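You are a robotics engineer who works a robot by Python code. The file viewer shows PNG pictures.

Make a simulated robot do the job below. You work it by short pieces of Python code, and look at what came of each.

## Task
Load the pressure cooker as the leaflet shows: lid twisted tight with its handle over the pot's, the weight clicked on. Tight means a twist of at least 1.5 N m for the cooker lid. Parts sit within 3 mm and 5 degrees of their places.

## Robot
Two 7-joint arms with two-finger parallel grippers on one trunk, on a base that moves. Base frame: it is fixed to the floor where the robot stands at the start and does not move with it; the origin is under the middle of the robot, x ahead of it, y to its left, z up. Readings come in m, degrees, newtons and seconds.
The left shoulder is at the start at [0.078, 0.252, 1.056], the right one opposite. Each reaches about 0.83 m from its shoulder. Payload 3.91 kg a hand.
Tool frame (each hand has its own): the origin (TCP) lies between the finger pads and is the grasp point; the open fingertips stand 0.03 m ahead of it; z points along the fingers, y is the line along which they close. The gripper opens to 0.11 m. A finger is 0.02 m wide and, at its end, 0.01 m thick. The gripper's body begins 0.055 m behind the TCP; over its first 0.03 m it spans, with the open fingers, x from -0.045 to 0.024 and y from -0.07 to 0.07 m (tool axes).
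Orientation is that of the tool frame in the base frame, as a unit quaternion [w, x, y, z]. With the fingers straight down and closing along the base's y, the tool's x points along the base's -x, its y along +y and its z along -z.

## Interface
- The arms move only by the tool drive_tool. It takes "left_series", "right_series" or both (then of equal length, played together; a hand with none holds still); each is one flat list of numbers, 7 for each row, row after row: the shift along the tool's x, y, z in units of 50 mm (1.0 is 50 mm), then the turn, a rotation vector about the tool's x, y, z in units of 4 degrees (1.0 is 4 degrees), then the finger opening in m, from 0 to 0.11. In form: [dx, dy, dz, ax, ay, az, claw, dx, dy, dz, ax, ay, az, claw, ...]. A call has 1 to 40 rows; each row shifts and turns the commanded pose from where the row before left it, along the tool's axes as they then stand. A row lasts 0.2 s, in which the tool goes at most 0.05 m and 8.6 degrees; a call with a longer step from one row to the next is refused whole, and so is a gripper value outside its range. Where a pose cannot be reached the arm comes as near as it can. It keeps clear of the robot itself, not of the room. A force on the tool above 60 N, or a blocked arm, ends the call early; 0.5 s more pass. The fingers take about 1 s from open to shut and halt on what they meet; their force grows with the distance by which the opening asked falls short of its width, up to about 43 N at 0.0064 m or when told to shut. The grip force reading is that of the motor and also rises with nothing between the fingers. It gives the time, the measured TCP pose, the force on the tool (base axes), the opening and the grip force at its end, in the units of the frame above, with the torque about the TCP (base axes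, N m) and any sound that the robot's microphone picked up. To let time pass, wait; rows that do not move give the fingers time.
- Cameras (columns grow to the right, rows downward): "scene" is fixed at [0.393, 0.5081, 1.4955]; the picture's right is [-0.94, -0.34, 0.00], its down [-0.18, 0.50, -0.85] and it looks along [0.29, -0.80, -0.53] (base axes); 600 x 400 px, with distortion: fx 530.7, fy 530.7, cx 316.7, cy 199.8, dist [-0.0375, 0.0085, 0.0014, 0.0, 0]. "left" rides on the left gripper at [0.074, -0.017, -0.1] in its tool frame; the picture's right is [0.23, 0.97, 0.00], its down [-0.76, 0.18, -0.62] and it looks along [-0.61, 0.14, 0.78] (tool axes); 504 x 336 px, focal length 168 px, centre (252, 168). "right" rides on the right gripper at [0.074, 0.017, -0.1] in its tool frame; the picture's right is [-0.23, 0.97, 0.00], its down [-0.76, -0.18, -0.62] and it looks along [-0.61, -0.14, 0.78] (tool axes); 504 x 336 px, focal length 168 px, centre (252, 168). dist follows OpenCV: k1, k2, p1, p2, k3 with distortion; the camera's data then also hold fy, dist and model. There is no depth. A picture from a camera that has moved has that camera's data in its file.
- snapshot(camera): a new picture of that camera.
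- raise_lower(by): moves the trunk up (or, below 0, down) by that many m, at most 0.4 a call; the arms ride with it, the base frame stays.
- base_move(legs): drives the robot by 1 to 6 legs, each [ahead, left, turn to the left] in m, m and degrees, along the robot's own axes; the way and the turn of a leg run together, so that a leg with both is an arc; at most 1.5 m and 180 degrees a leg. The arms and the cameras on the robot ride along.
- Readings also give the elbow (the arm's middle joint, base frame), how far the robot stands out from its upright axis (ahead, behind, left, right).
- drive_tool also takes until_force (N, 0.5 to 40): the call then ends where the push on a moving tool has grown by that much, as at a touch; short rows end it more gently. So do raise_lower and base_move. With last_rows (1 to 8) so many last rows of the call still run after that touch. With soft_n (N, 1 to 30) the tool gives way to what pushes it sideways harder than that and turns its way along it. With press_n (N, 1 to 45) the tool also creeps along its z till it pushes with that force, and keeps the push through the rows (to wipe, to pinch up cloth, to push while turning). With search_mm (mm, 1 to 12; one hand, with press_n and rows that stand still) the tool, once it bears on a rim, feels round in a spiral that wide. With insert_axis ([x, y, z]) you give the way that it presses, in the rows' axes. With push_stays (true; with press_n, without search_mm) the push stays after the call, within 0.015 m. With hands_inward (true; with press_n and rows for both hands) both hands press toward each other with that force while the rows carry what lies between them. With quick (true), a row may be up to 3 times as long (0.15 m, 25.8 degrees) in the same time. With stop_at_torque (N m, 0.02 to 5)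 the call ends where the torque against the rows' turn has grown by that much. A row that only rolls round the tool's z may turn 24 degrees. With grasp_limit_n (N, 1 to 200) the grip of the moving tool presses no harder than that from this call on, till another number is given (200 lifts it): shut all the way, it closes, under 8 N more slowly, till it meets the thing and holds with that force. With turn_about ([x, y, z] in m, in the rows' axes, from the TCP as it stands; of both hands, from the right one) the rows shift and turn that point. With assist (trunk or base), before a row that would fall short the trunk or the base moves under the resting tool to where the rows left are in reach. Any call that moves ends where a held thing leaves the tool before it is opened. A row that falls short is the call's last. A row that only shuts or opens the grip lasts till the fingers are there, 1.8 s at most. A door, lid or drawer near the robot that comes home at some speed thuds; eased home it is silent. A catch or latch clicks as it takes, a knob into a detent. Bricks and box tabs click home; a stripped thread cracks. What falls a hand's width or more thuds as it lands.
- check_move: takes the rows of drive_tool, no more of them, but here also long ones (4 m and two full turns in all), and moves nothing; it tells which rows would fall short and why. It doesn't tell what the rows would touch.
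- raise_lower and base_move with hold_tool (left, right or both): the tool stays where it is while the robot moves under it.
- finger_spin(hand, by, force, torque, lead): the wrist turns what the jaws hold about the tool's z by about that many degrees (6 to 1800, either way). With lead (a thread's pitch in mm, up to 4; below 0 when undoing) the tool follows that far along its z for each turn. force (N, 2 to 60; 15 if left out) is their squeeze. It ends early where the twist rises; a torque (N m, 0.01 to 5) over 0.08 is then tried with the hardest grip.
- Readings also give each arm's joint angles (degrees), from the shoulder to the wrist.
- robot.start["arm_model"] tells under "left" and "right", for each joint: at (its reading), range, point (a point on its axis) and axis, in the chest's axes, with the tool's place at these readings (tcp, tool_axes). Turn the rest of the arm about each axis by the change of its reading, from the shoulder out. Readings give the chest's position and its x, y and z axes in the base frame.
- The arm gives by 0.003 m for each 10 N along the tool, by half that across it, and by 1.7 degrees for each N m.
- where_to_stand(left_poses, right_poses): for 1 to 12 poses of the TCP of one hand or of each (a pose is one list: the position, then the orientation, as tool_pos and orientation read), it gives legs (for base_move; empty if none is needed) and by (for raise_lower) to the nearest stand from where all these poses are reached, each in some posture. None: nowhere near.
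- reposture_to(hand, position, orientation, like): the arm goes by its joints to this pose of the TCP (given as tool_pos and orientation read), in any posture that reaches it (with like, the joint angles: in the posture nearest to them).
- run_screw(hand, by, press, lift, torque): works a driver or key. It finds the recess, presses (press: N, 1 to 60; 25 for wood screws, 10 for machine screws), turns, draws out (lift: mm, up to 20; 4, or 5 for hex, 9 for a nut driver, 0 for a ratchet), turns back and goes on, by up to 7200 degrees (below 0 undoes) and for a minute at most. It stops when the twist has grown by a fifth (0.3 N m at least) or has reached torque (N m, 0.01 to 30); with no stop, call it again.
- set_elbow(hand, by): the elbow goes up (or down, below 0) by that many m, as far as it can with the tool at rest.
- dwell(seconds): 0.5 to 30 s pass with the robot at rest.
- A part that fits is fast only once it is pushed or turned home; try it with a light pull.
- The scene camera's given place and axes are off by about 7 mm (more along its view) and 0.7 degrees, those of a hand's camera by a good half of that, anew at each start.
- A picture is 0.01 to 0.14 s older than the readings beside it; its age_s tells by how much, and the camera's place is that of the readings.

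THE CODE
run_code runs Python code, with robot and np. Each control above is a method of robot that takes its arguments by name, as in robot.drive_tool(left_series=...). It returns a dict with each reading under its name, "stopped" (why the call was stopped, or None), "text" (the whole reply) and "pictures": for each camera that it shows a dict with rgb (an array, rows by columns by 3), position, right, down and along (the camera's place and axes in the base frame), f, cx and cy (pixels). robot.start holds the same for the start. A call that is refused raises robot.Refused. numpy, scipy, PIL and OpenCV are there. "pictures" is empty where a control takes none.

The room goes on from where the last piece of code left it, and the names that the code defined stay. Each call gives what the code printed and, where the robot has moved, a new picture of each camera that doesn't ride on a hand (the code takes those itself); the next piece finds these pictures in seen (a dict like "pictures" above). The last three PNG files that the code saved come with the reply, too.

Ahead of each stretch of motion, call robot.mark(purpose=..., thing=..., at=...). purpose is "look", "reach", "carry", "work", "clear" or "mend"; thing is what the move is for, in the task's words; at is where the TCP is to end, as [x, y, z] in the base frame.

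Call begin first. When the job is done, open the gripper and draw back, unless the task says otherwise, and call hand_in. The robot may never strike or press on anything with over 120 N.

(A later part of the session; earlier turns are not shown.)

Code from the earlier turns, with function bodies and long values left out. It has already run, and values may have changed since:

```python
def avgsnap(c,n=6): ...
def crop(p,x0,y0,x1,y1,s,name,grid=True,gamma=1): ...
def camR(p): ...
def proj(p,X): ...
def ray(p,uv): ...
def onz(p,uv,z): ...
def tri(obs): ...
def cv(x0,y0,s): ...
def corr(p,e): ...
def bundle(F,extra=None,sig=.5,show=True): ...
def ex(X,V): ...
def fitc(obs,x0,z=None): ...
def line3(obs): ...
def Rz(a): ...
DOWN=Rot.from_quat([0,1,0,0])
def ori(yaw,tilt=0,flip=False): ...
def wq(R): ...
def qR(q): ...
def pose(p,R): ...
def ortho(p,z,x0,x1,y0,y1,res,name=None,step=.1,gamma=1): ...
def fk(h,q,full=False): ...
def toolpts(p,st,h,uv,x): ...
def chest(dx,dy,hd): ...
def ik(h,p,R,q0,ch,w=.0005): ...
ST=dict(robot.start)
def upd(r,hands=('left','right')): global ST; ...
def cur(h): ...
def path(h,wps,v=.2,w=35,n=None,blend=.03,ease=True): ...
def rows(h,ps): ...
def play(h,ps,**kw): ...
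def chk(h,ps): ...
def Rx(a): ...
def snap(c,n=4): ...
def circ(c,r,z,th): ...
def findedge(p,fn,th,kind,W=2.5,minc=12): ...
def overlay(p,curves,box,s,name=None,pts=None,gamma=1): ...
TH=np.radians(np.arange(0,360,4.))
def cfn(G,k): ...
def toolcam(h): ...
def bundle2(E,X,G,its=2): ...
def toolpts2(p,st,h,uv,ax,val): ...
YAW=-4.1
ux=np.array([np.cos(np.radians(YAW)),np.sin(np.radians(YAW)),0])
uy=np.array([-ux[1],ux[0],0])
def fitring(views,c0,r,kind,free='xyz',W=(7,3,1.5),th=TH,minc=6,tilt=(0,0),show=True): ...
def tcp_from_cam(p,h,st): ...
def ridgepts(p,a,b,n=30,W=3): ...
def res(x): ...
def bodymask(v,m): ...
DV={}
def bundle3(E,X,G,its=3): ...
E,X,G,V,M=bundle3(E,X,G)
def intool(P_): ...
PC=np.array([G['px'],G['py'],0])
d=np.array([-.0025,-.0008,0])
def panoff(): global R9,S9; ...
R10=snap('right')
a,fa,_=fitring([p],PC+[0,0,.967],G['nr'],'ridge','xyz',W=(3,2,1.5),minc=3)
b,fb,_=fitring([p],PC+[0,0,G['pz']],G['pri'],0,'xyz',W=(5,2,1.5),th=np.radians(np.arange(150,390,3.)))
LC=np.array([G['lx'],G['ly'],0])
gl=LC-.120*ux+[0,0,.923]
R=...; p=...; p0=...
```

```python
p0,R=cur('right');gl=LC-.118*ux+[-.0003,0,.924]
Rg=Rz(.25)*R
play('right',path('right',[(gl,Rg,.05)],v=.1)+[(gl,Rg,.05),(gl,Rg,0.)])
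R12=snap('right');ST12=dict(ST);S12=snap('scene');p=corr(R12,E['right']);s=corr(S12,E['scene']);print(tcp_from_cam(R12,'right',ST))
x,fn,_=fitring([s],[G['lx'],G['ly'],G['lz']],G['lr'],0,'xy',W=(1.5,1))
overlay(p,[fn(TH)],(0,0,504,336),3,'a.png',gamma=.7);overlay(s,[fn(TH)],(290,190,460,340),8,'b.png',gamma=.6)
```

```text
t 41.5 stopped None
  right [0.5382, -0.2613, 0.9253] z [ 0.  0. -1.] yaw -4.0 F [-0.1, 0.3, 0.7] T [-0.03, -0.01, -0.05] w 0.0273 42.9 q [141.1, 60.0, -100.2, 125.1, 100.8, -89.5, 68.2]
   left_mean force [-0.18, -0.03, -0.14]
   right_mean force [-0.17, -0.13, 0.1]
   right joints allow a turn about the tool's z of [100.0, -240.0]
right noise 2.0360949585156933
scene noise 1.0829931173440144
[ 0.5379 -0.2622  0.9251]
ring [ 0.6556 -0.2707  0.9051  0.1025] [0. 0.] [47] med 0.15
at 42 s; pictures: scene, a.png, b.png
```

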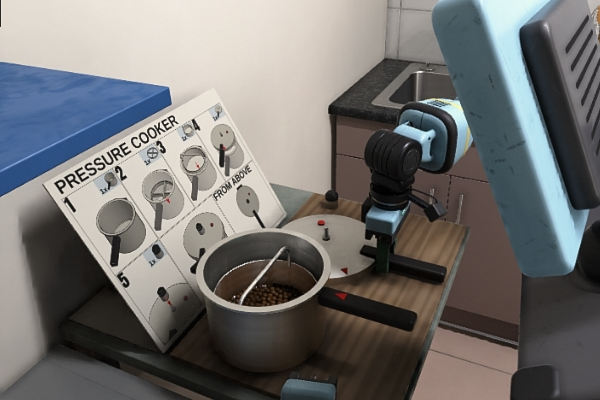

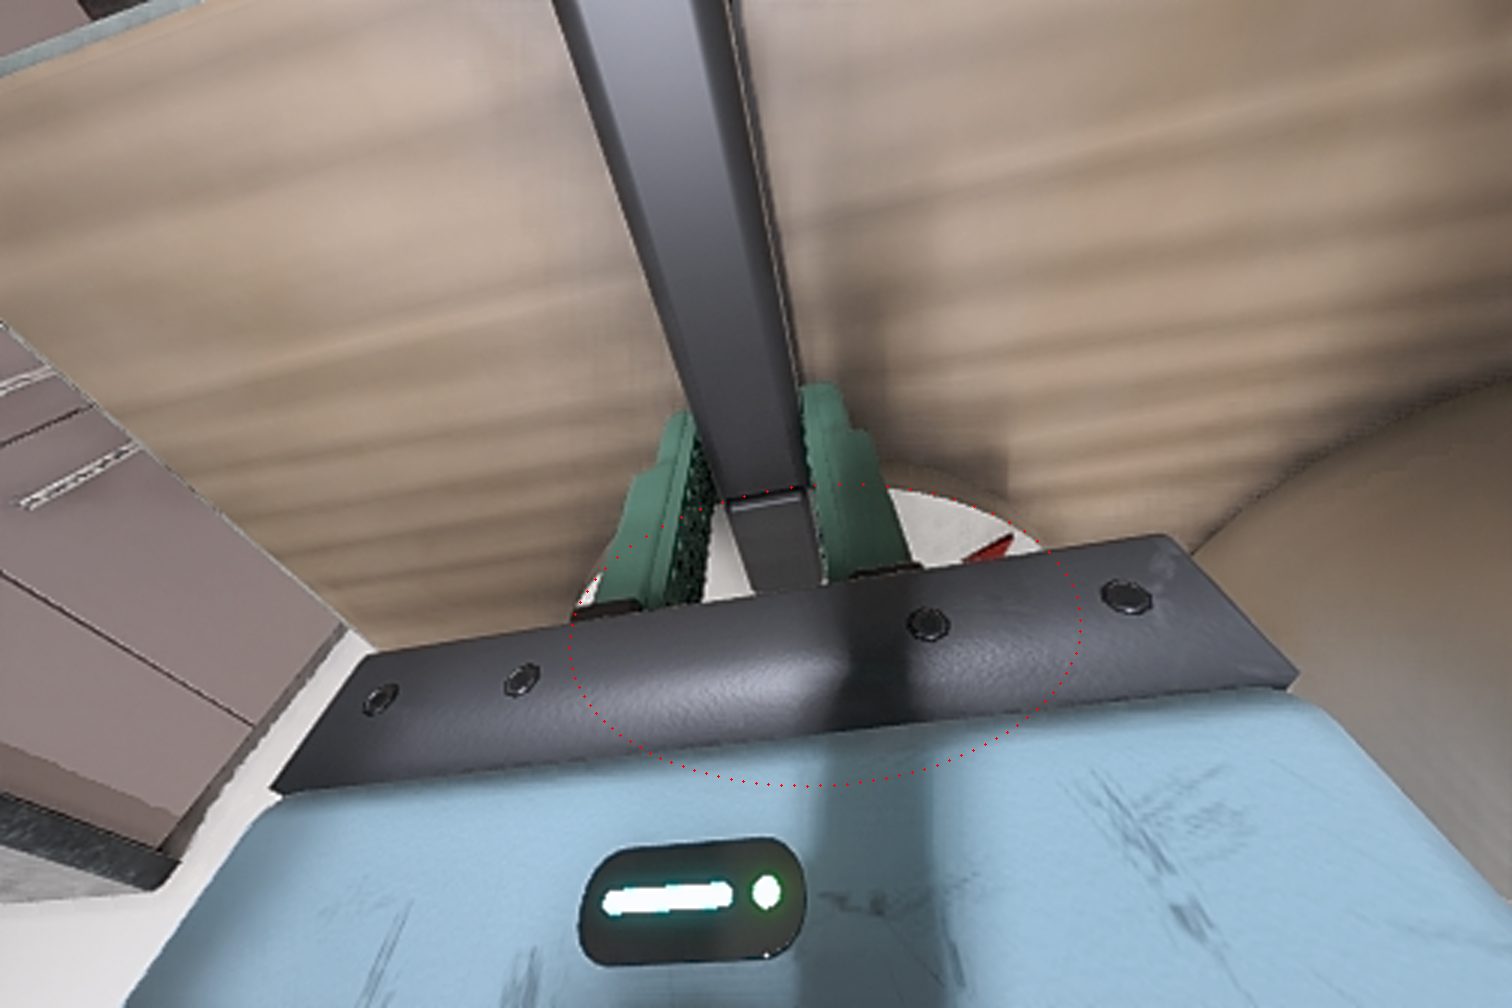

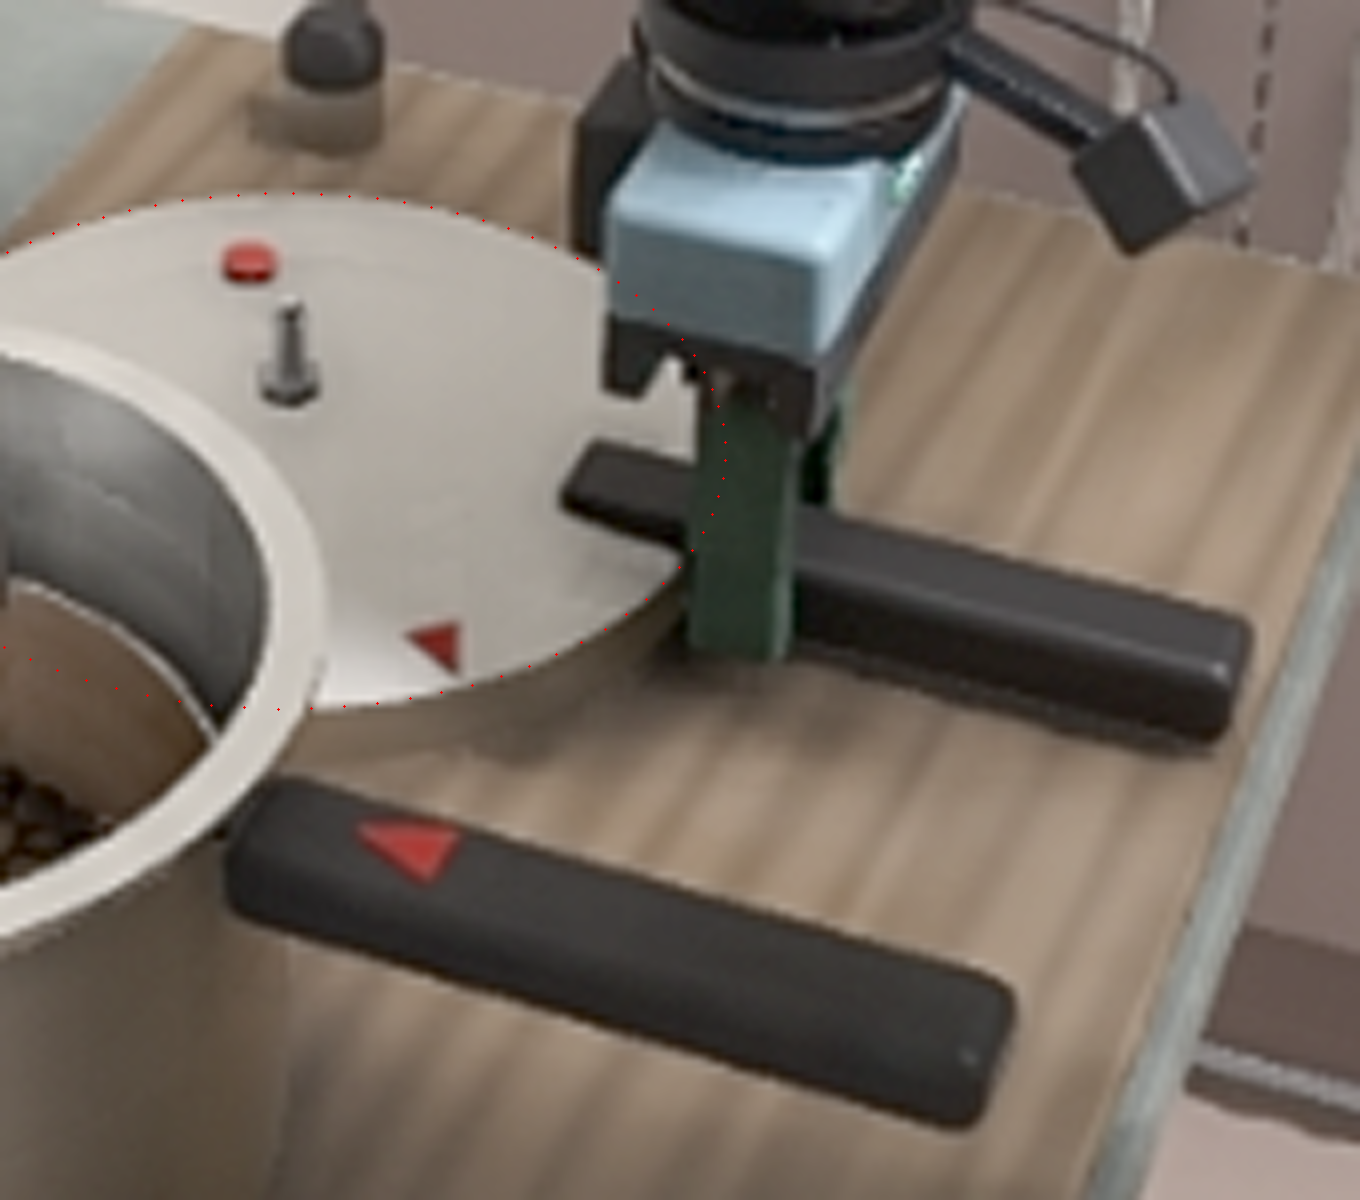

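```python
u45=Rz(45).apply(ux);RLID=.118
robot.mark(purpose='carry',thing='lid',at=(PC-RLID*u45+[0,0,1.04]).tolist())
p0,R=cur('right')
ps=path('right',[(p0+[0,0,.05],R,0)],v=.08);play('right',ps+[ps[-1]]*2)
R13=snap('right');S13=snap('scene');p=corr(R13,E['right']);s=corr(S13,E['scene']);print(tcp_from_cam(R13,'right',ST))
x,fn,_=fitring([s],[G['lx'],G['ly'],G['lz']+.048],G['lr'],0,'xzab',W=(4,2,1))
overlay(p,[fn(TH)],(0,0,504,336),3,'a.png',gamma=.7);overlay(s,[fn(TH)],(250,150,460,300),7,'b.png',gamma=.6)
```

```text
t 43.2 stopped None
  right [0.5395, -0.2625, 0.9756] z [ 0.  0. -1.] yaw -4.0 F [-0.9, -0.5, -5.2] T [0.04, 0.31, 0.02] w 0.0273 42.9 q [146.5, 59.0, -97.4, 122.5, 107.3, -94.5, 67.3]
   left_mean force [-0.17, 0.38, -0.02]
   right_mean force [-0.15, -0.02, -4.17]
   right joints allow a turn about the tool's z of [110.0, -240.0]
right noise 2.1377666068996315
scene noise 1.0810173934048193
[ 0.5392 -0.2626  0.9741]
ring [ 0.6555 -0.2706  0.9562  0.1025] [0.2717 0.3137] [55] med 0.12
at 43 s; pictures: scene, a.png, b.png
```

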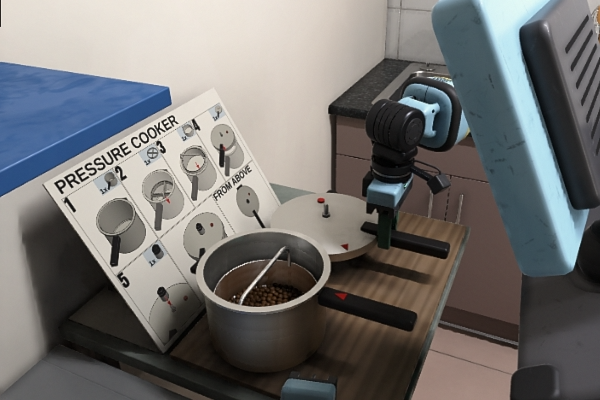

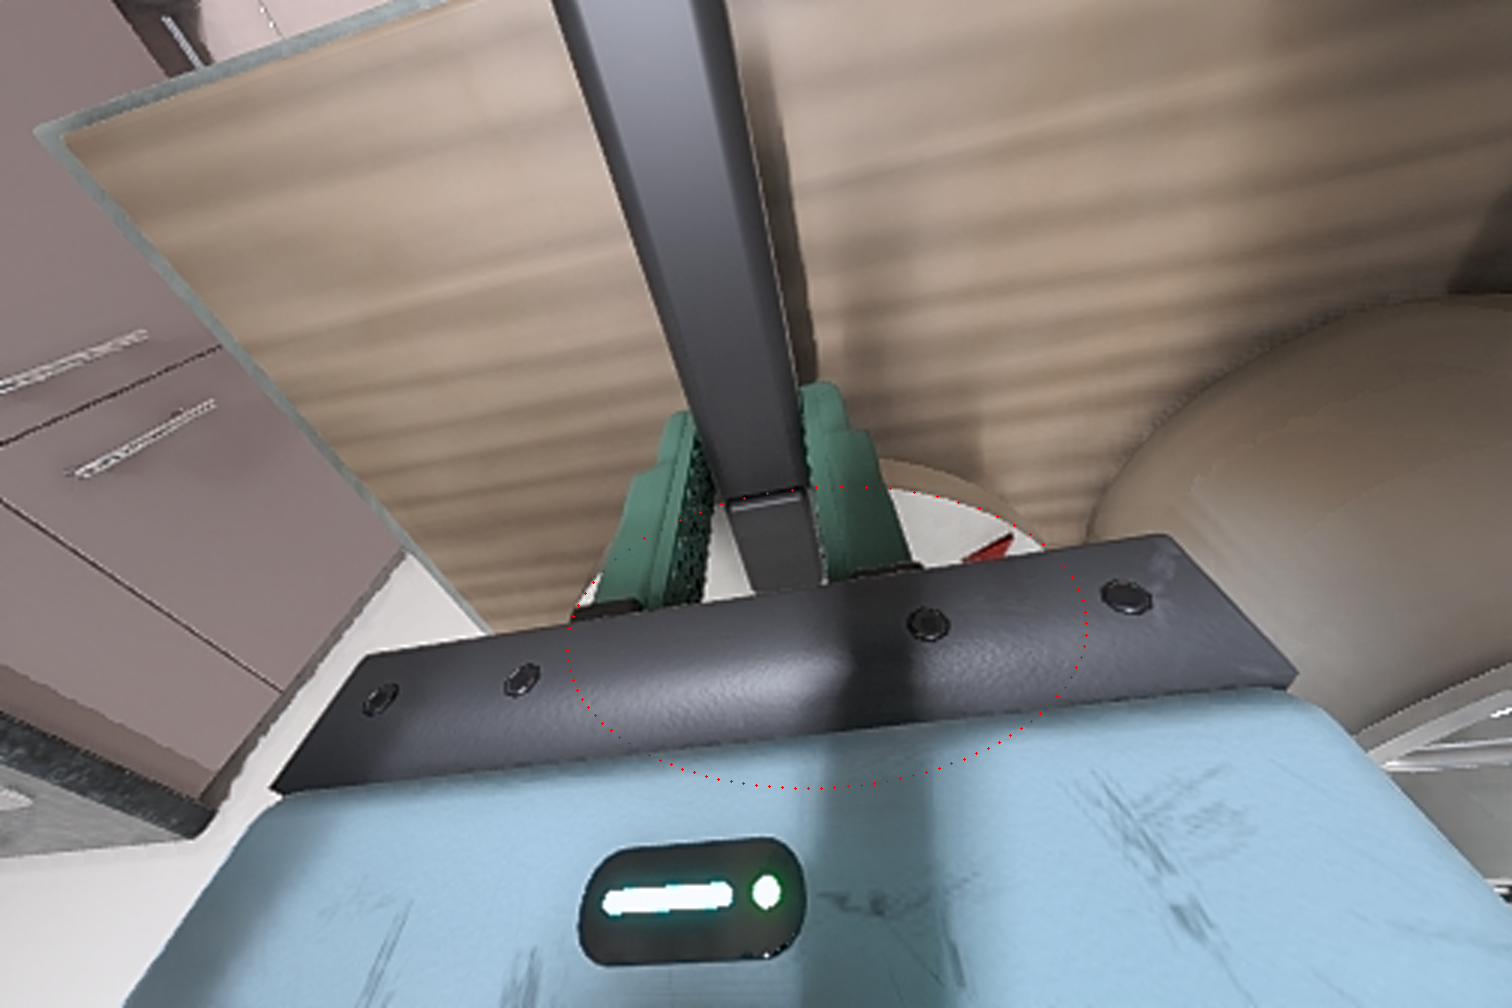

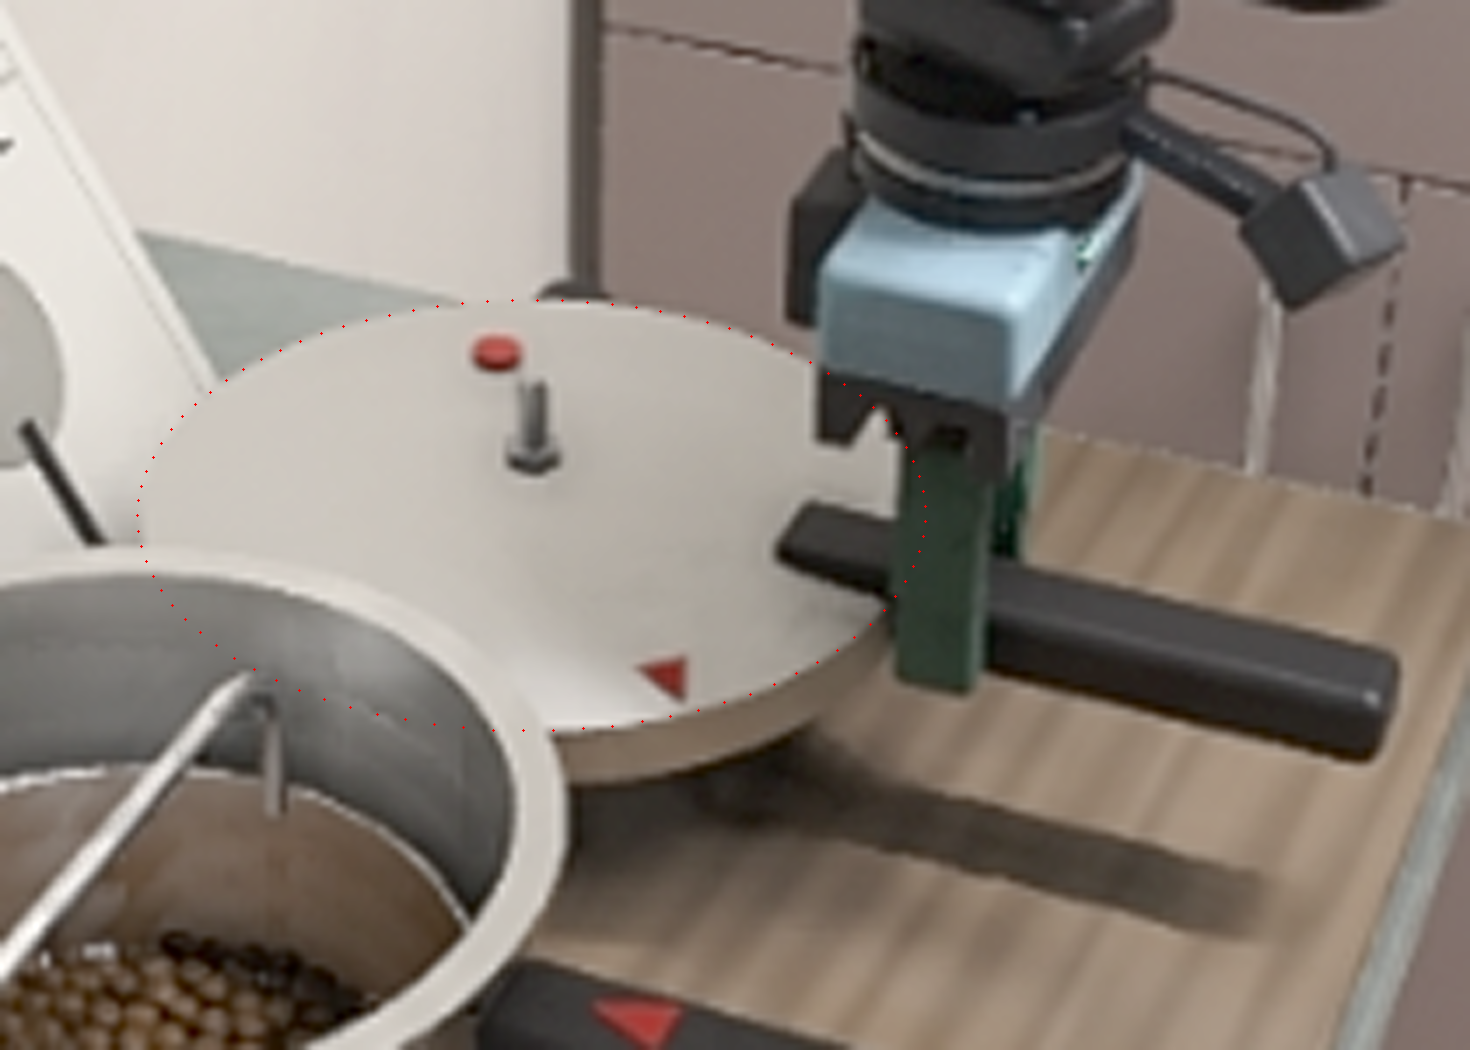

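```python
p0,R=cur('right');t=PC-RLID*u45
ps=path('right',[([p0[0]+.002,p0[1]-.012,1.08],Rz(8)*R,0),(t+[-.008,-.02,1.08],Rz(40)*R,0),(t+[0,0,1.065],Rz(44.9)*R,0)],v=.14,blend=.02)
play('right',ps+[ps[-1]]*2)
R14=snap('right');S14=snap('scene');L14=snap('left');p=corr(R14,E['right']);s=corr(S14,E['scene']);lv=corr(L14,E['left']+DV['L2']);tc=tcp_from_cam(R14,'right',ST);print(tc,t)
x,fn,_=fitring([s],PC+[0,0,tc[2]-.02],G['lr'],0,'xyab',W=(4,2,1))
x2,fn2,_=fitring([s,lv],x[:3],G['lr'],0,'xyzab',W=(1.5,1))
cs=[fn2(TH),fn2(TH)-[0,0,.0183],cfn(G,'potout')(TH)]
overlay(p,cs,(0,0,504,336),3,'a.png',gamma=.7);overlay(s,cs,(180,170,430,340),6,'b.png',gamma=.8);overlay(lv,cs,(120,40,250,200),8,'c.png',gamma=.7)
```

```text
t 46.1 stopped None
  right [0.582, -0.1208, 1.0648] z [ 0.0002 -0.0063 -1.    ] yaw 40.7 F [0.0, -0.3, -4.2] T [-0.17, 0.21, 0.01] w 0.0273 43.1 q [147.9, 31.1, -87.9, 100.9, 114.3, -100.6, 31.7]
   left_mean force [0.1, 0.28, 0.03]
   right_mean force [0.48, -0.02, -4.72]
   right joints allow a turn about the tool's z of [150.0, -200.0]
right noise 6.598271932009322
scene noise 1.0821026662764741
left noise 3.988857362862136
[ 0.5826 -0.1217  1.0635] [ 0.583  -0.1226  0.    ]
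ring [ 0.6732 -0.0474  1.0435  0.1025] [-0.1344  0.0132] [81] med 0.10
ring [ 0.6724 -0.0461  1.0447  0.1025] [-0.0794  0.1766] [81, 35] med 0.12
at 46 s; pictures: scene, a.png, b.png, c.png
```

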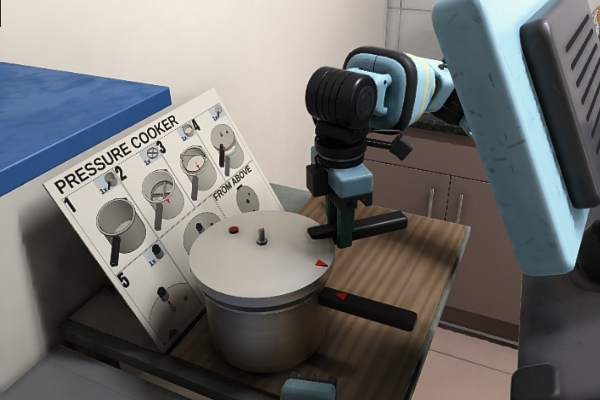

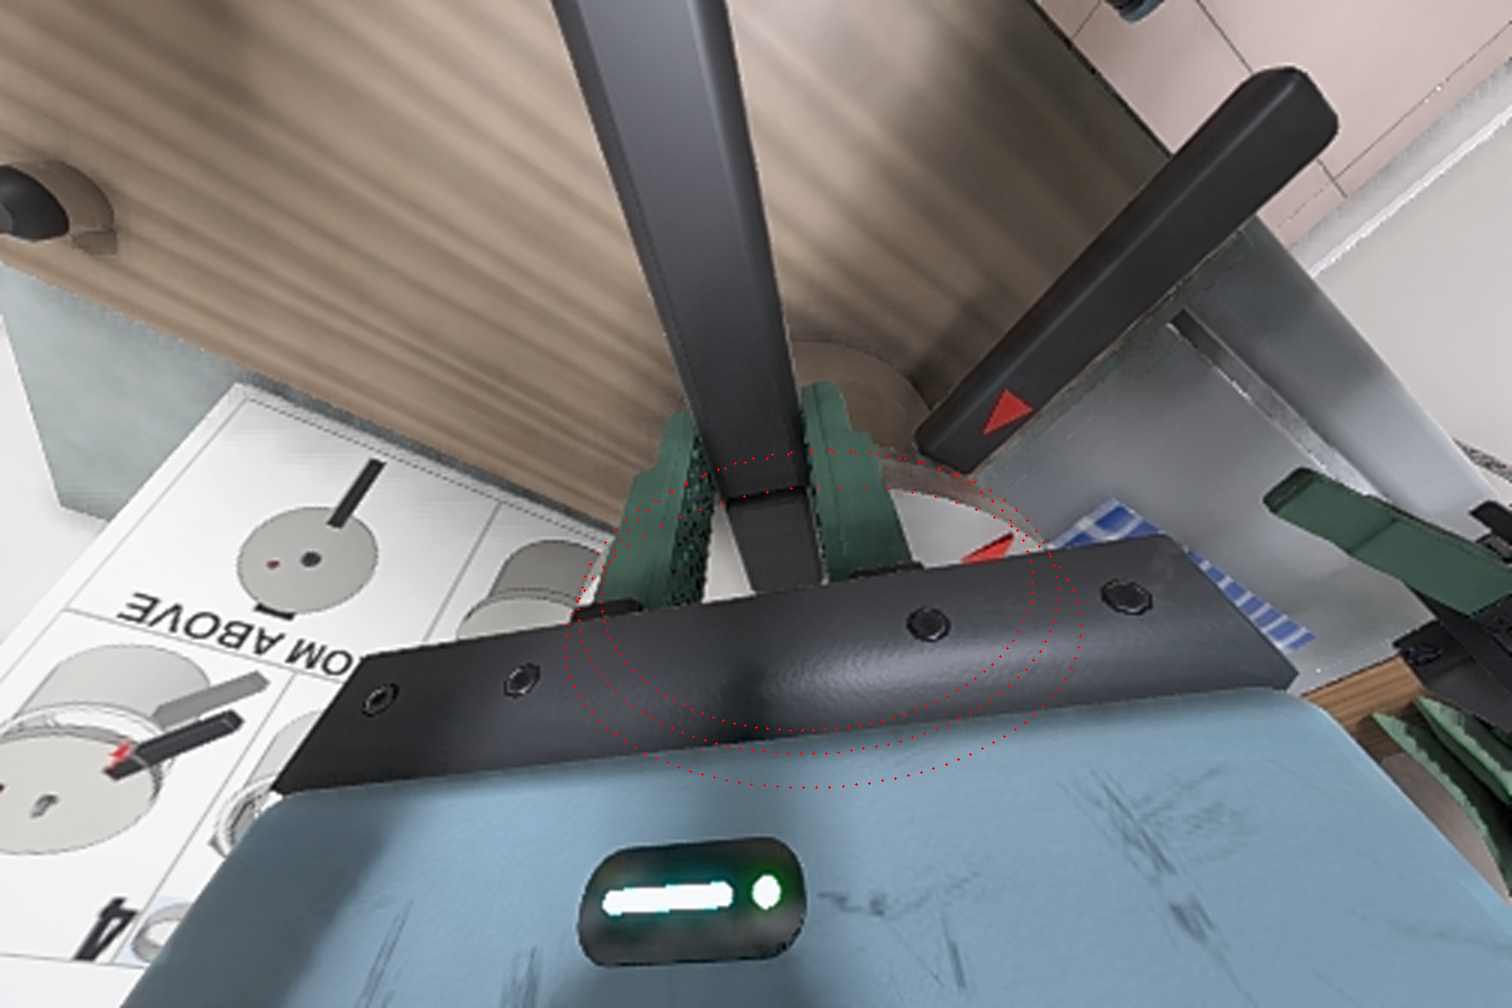

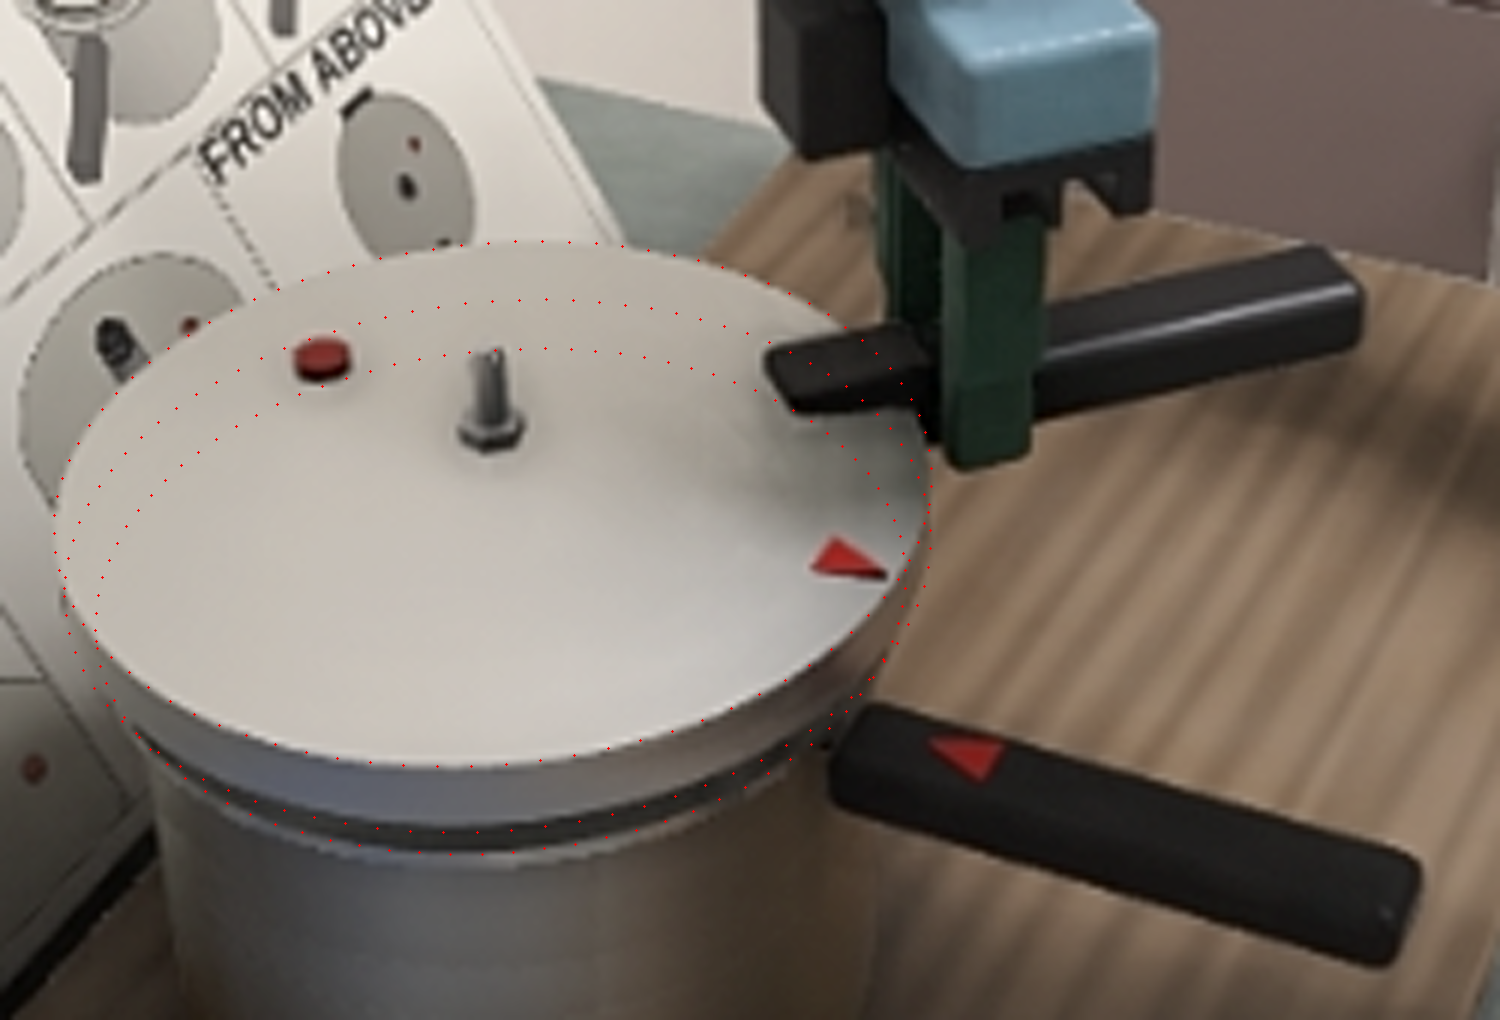

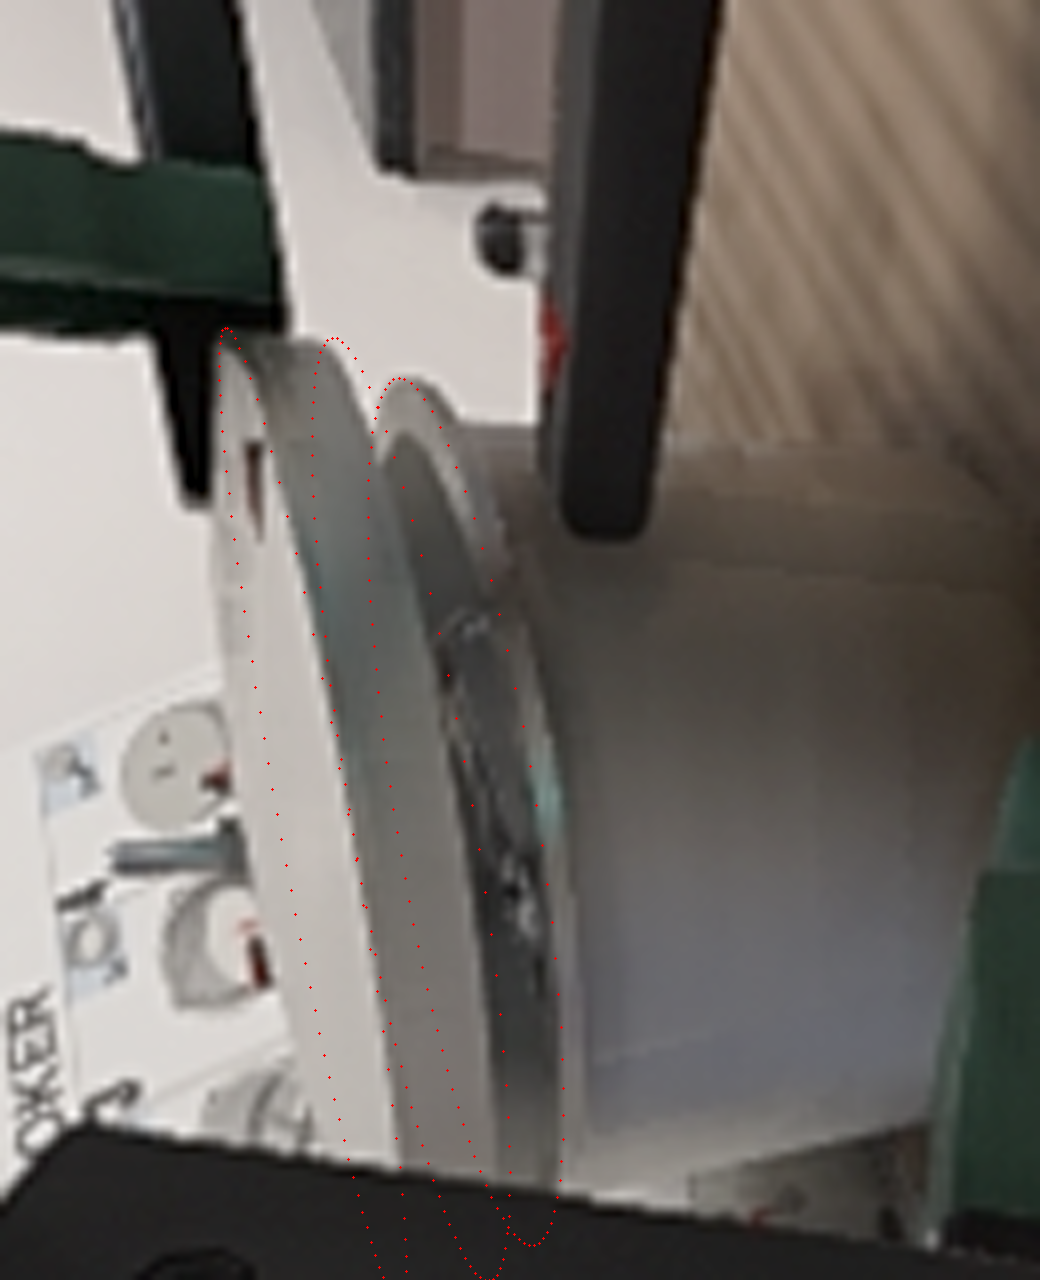

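```python
p0,R=cur('right');d=np.array([0,.0005,0])
r=play('right',path('right',[(p0+d+[0,0,-.006],R,0),(p0+d+[0,0,-.032],R,0)],n=12,ease=False,blend=.002),until_force=7)
def lidlook(n=True):
    global R15,S15,L15,p,s,lv,x2
    R15=snap('right');S15=snap('scene');L15=snap('left');p=corr(R15,E['right']);s=corr(S15,E['scene']);lv=corr(L15,E['left']+DV['L2']);tc=tcp_from_cam(R15,'right',ST);print('tcp',tc)
    x2,fn2,_=fitring([s],PC+[0,0,tc[2]-.0192],G['lr'],0,'xyab',W=(3,2,1))
    cs=[fn2(TH),fn2(TH)-[0,0,.0175]]
    overlay(p,cs,(0,0,504,336),3,'a.png',gamma=.7);overlay(s,cs,(180,190,450,380),5,'b.png',gamma=.8);overlay(lv,cs,(60,0,330,220),5,'c.png',gamma=.7)
lidlook()
```

```text
t 49.1 stopped stopped in row 12 (right hand): the force on the tool changed by as much as was asked; the commanded pose now lies on the row's line, as far along as the tool got
  right [0.5813, -0.1221, 1.0399] z [ 0.0042  0.0058 -1.    ] yaw 41.0 F [-0.3, -1.5, -3.1] T [0.05, -0.07, -0.03] w 0.0273 42.9 q [145.1, 32.3, -88.4, 103.8, 111.8, -98.2, 32.4]
   right joints allow a turn about the tool's z of [150.0, -210.0]
   stopped in row 12 (right hand) the force on the tool changed by as much as was asked; the commanded pose now lies on the row's line, as far along as the tool got
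right noise 6.105224960623553
scene noise 1.0837276325706666
left noise 4.2184781859863465
tcp [ 0.5825 -0.1222  1.0384]
ring [ 0.6718 -0.0455  1.0192  0.1025] [0.3623 0.2392] [72] med 0.11
at 49 s; pictures: scene, a.png, b.png, c.png
```

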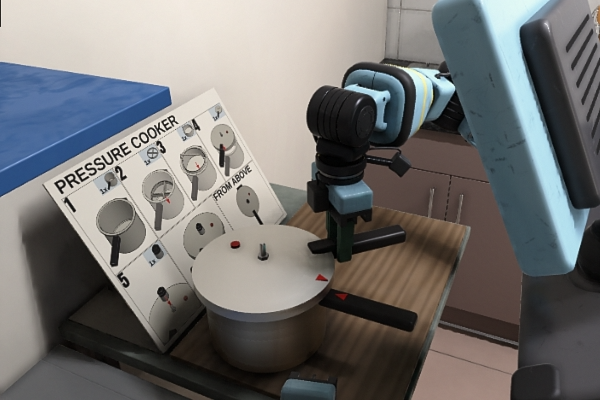

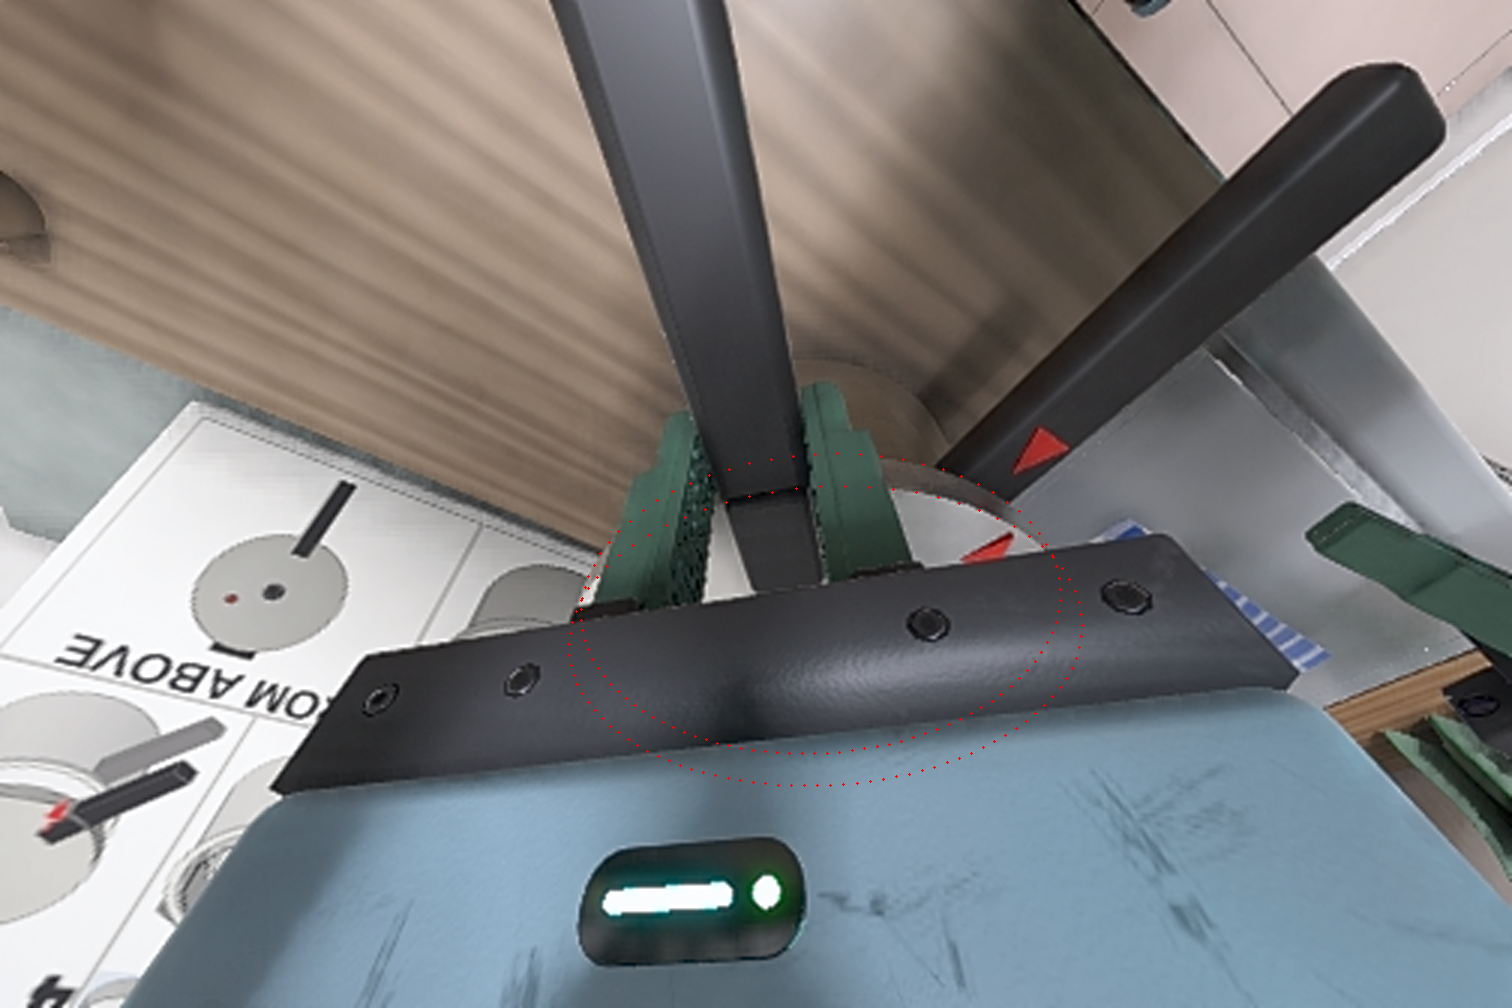

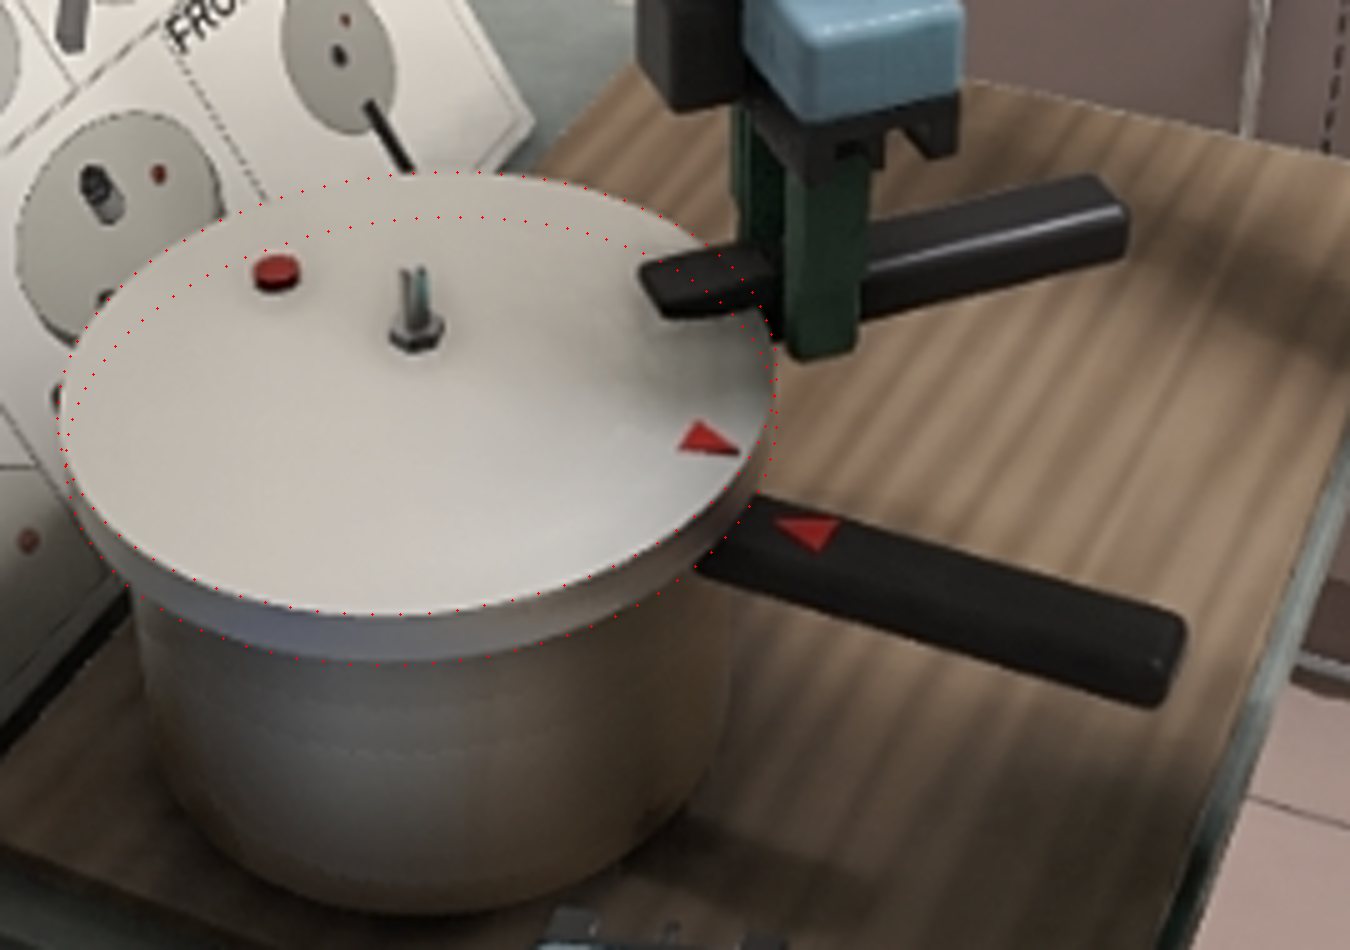

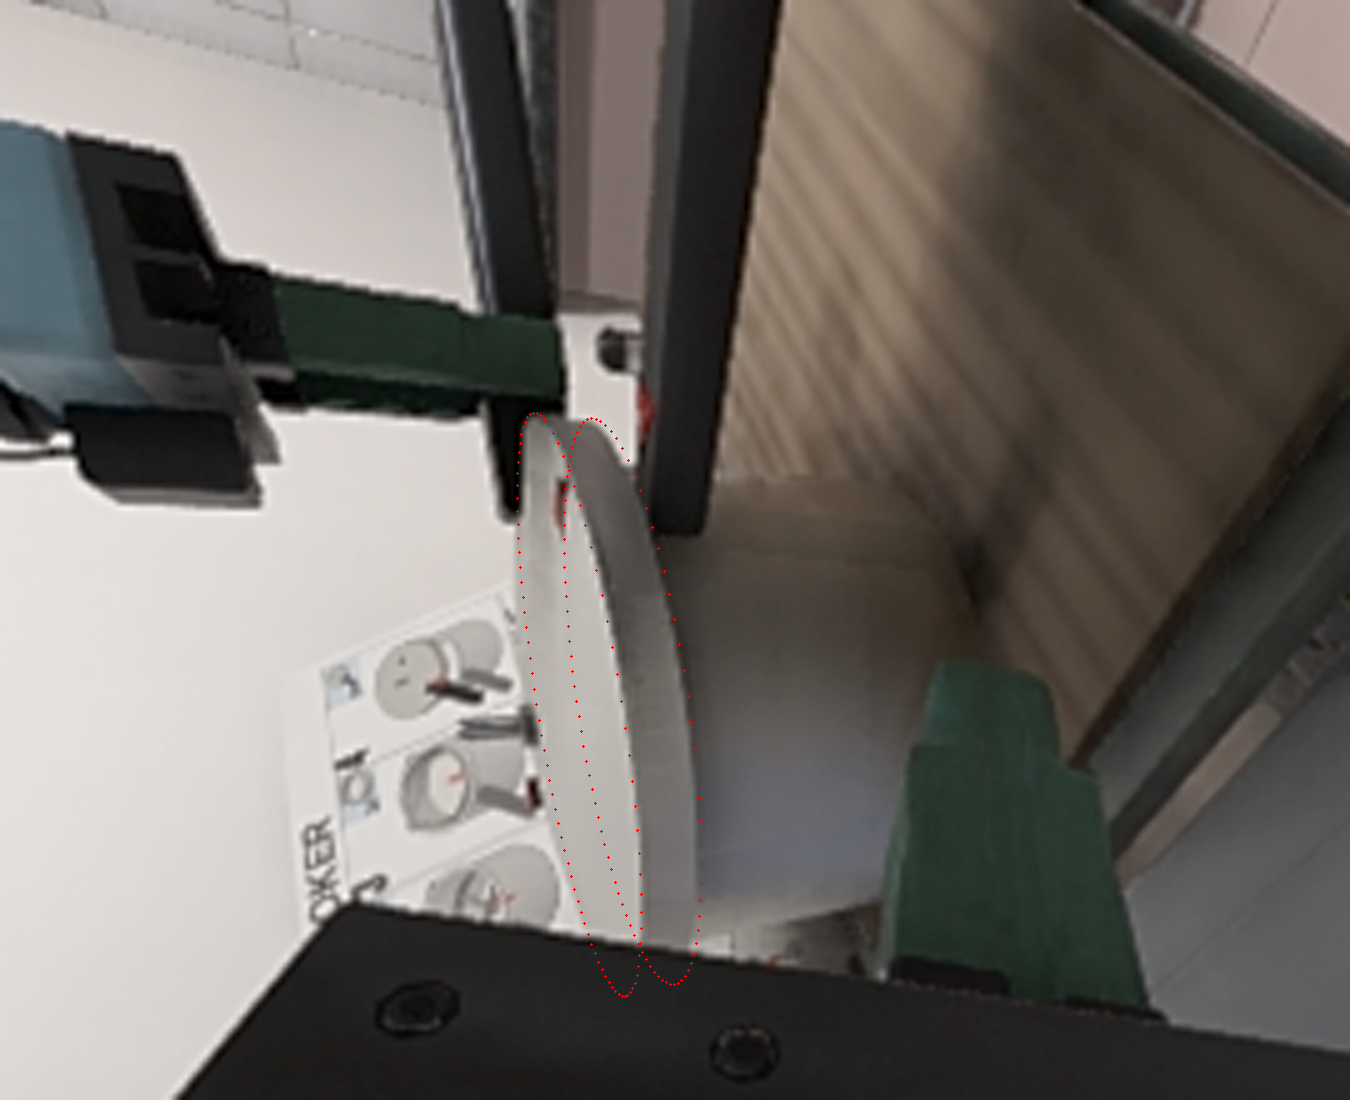

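```python
RS=Rz(YAW)*Rx(-65)*DOWN
cpt=PC-.17*ux+.0138*uy+[0,0,.991]
tl=cpt-RS.apply([0,-.008,.03]);print(tl)
ps=path('left',[(tl+.008*uy,RS,0)],v=.14);chk('left',ps)
robot.mark(purpose='reach',thing="pot's handle",at=tl.tolist())
play('left',ps)
p0,R=cur('left')
play('left',path('left',[(p0-.012*uy,R,0)],n=6,ease=False),until_force=2)
L16=snap('left');crop(L16,0,0,504,336,3,'a.png',False,.6);R16=snap('right');crop(R16,0,0,504,336,3,'b.png',False,.7)
print(ST['right_contact_force'],ST['right_ft_torque'],ST['right_tool_pos'])
```

```text
[0.5058 0.0111 0.9964]
every row is in reach
t 50.9 stopped None
  left [0.5058, 0.018, 0.9961] z [-0.067  -0.9031 -0.4242] yaw -4.2 F [0.0, -0.2, 0.0] T [-0.01, 0.01, -0.01] w 0.0 33.2 q [117.2, 49.1, -80.3, 128.7, -65.5, 34.7, -116.2]
   left joints allow a turn about the tool's z of [60.0, -360.0]
t 52.5 stopped stopped in row 5 (left hand): the force on the tool changed by as much as was asked; the commanded pose now lies on the row's line, as far along as the tool got
  left [0.5071, 0.0115, 0.9979] z [-0.0653 -0.9032 -0.4243] yaw -4.2 F [-1.0, 1.3, -0.8] T [0.01, 0.04, -0.02] w 0.0 33.2 q [117.6, 48.0, -80.8, 128.6, -66.7, 34.2, -114.8]
   left joints allow a turn about the tool's z of [60.0, -360.0]
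   stopped in row 5 (left hand) the force on the tool changed by as much as was asked; the commanded pose now lies on the row's line, as far along as the tool got
left noise 2.07505553824345
right noise 1.5574939909171848
[-0.7, -3.2, -3.1] [-0.17, 0.1, -0.13] [0.5811, -0.1219, 1.0399]
at 52 s; pictures: scene, a.png, b.png
```

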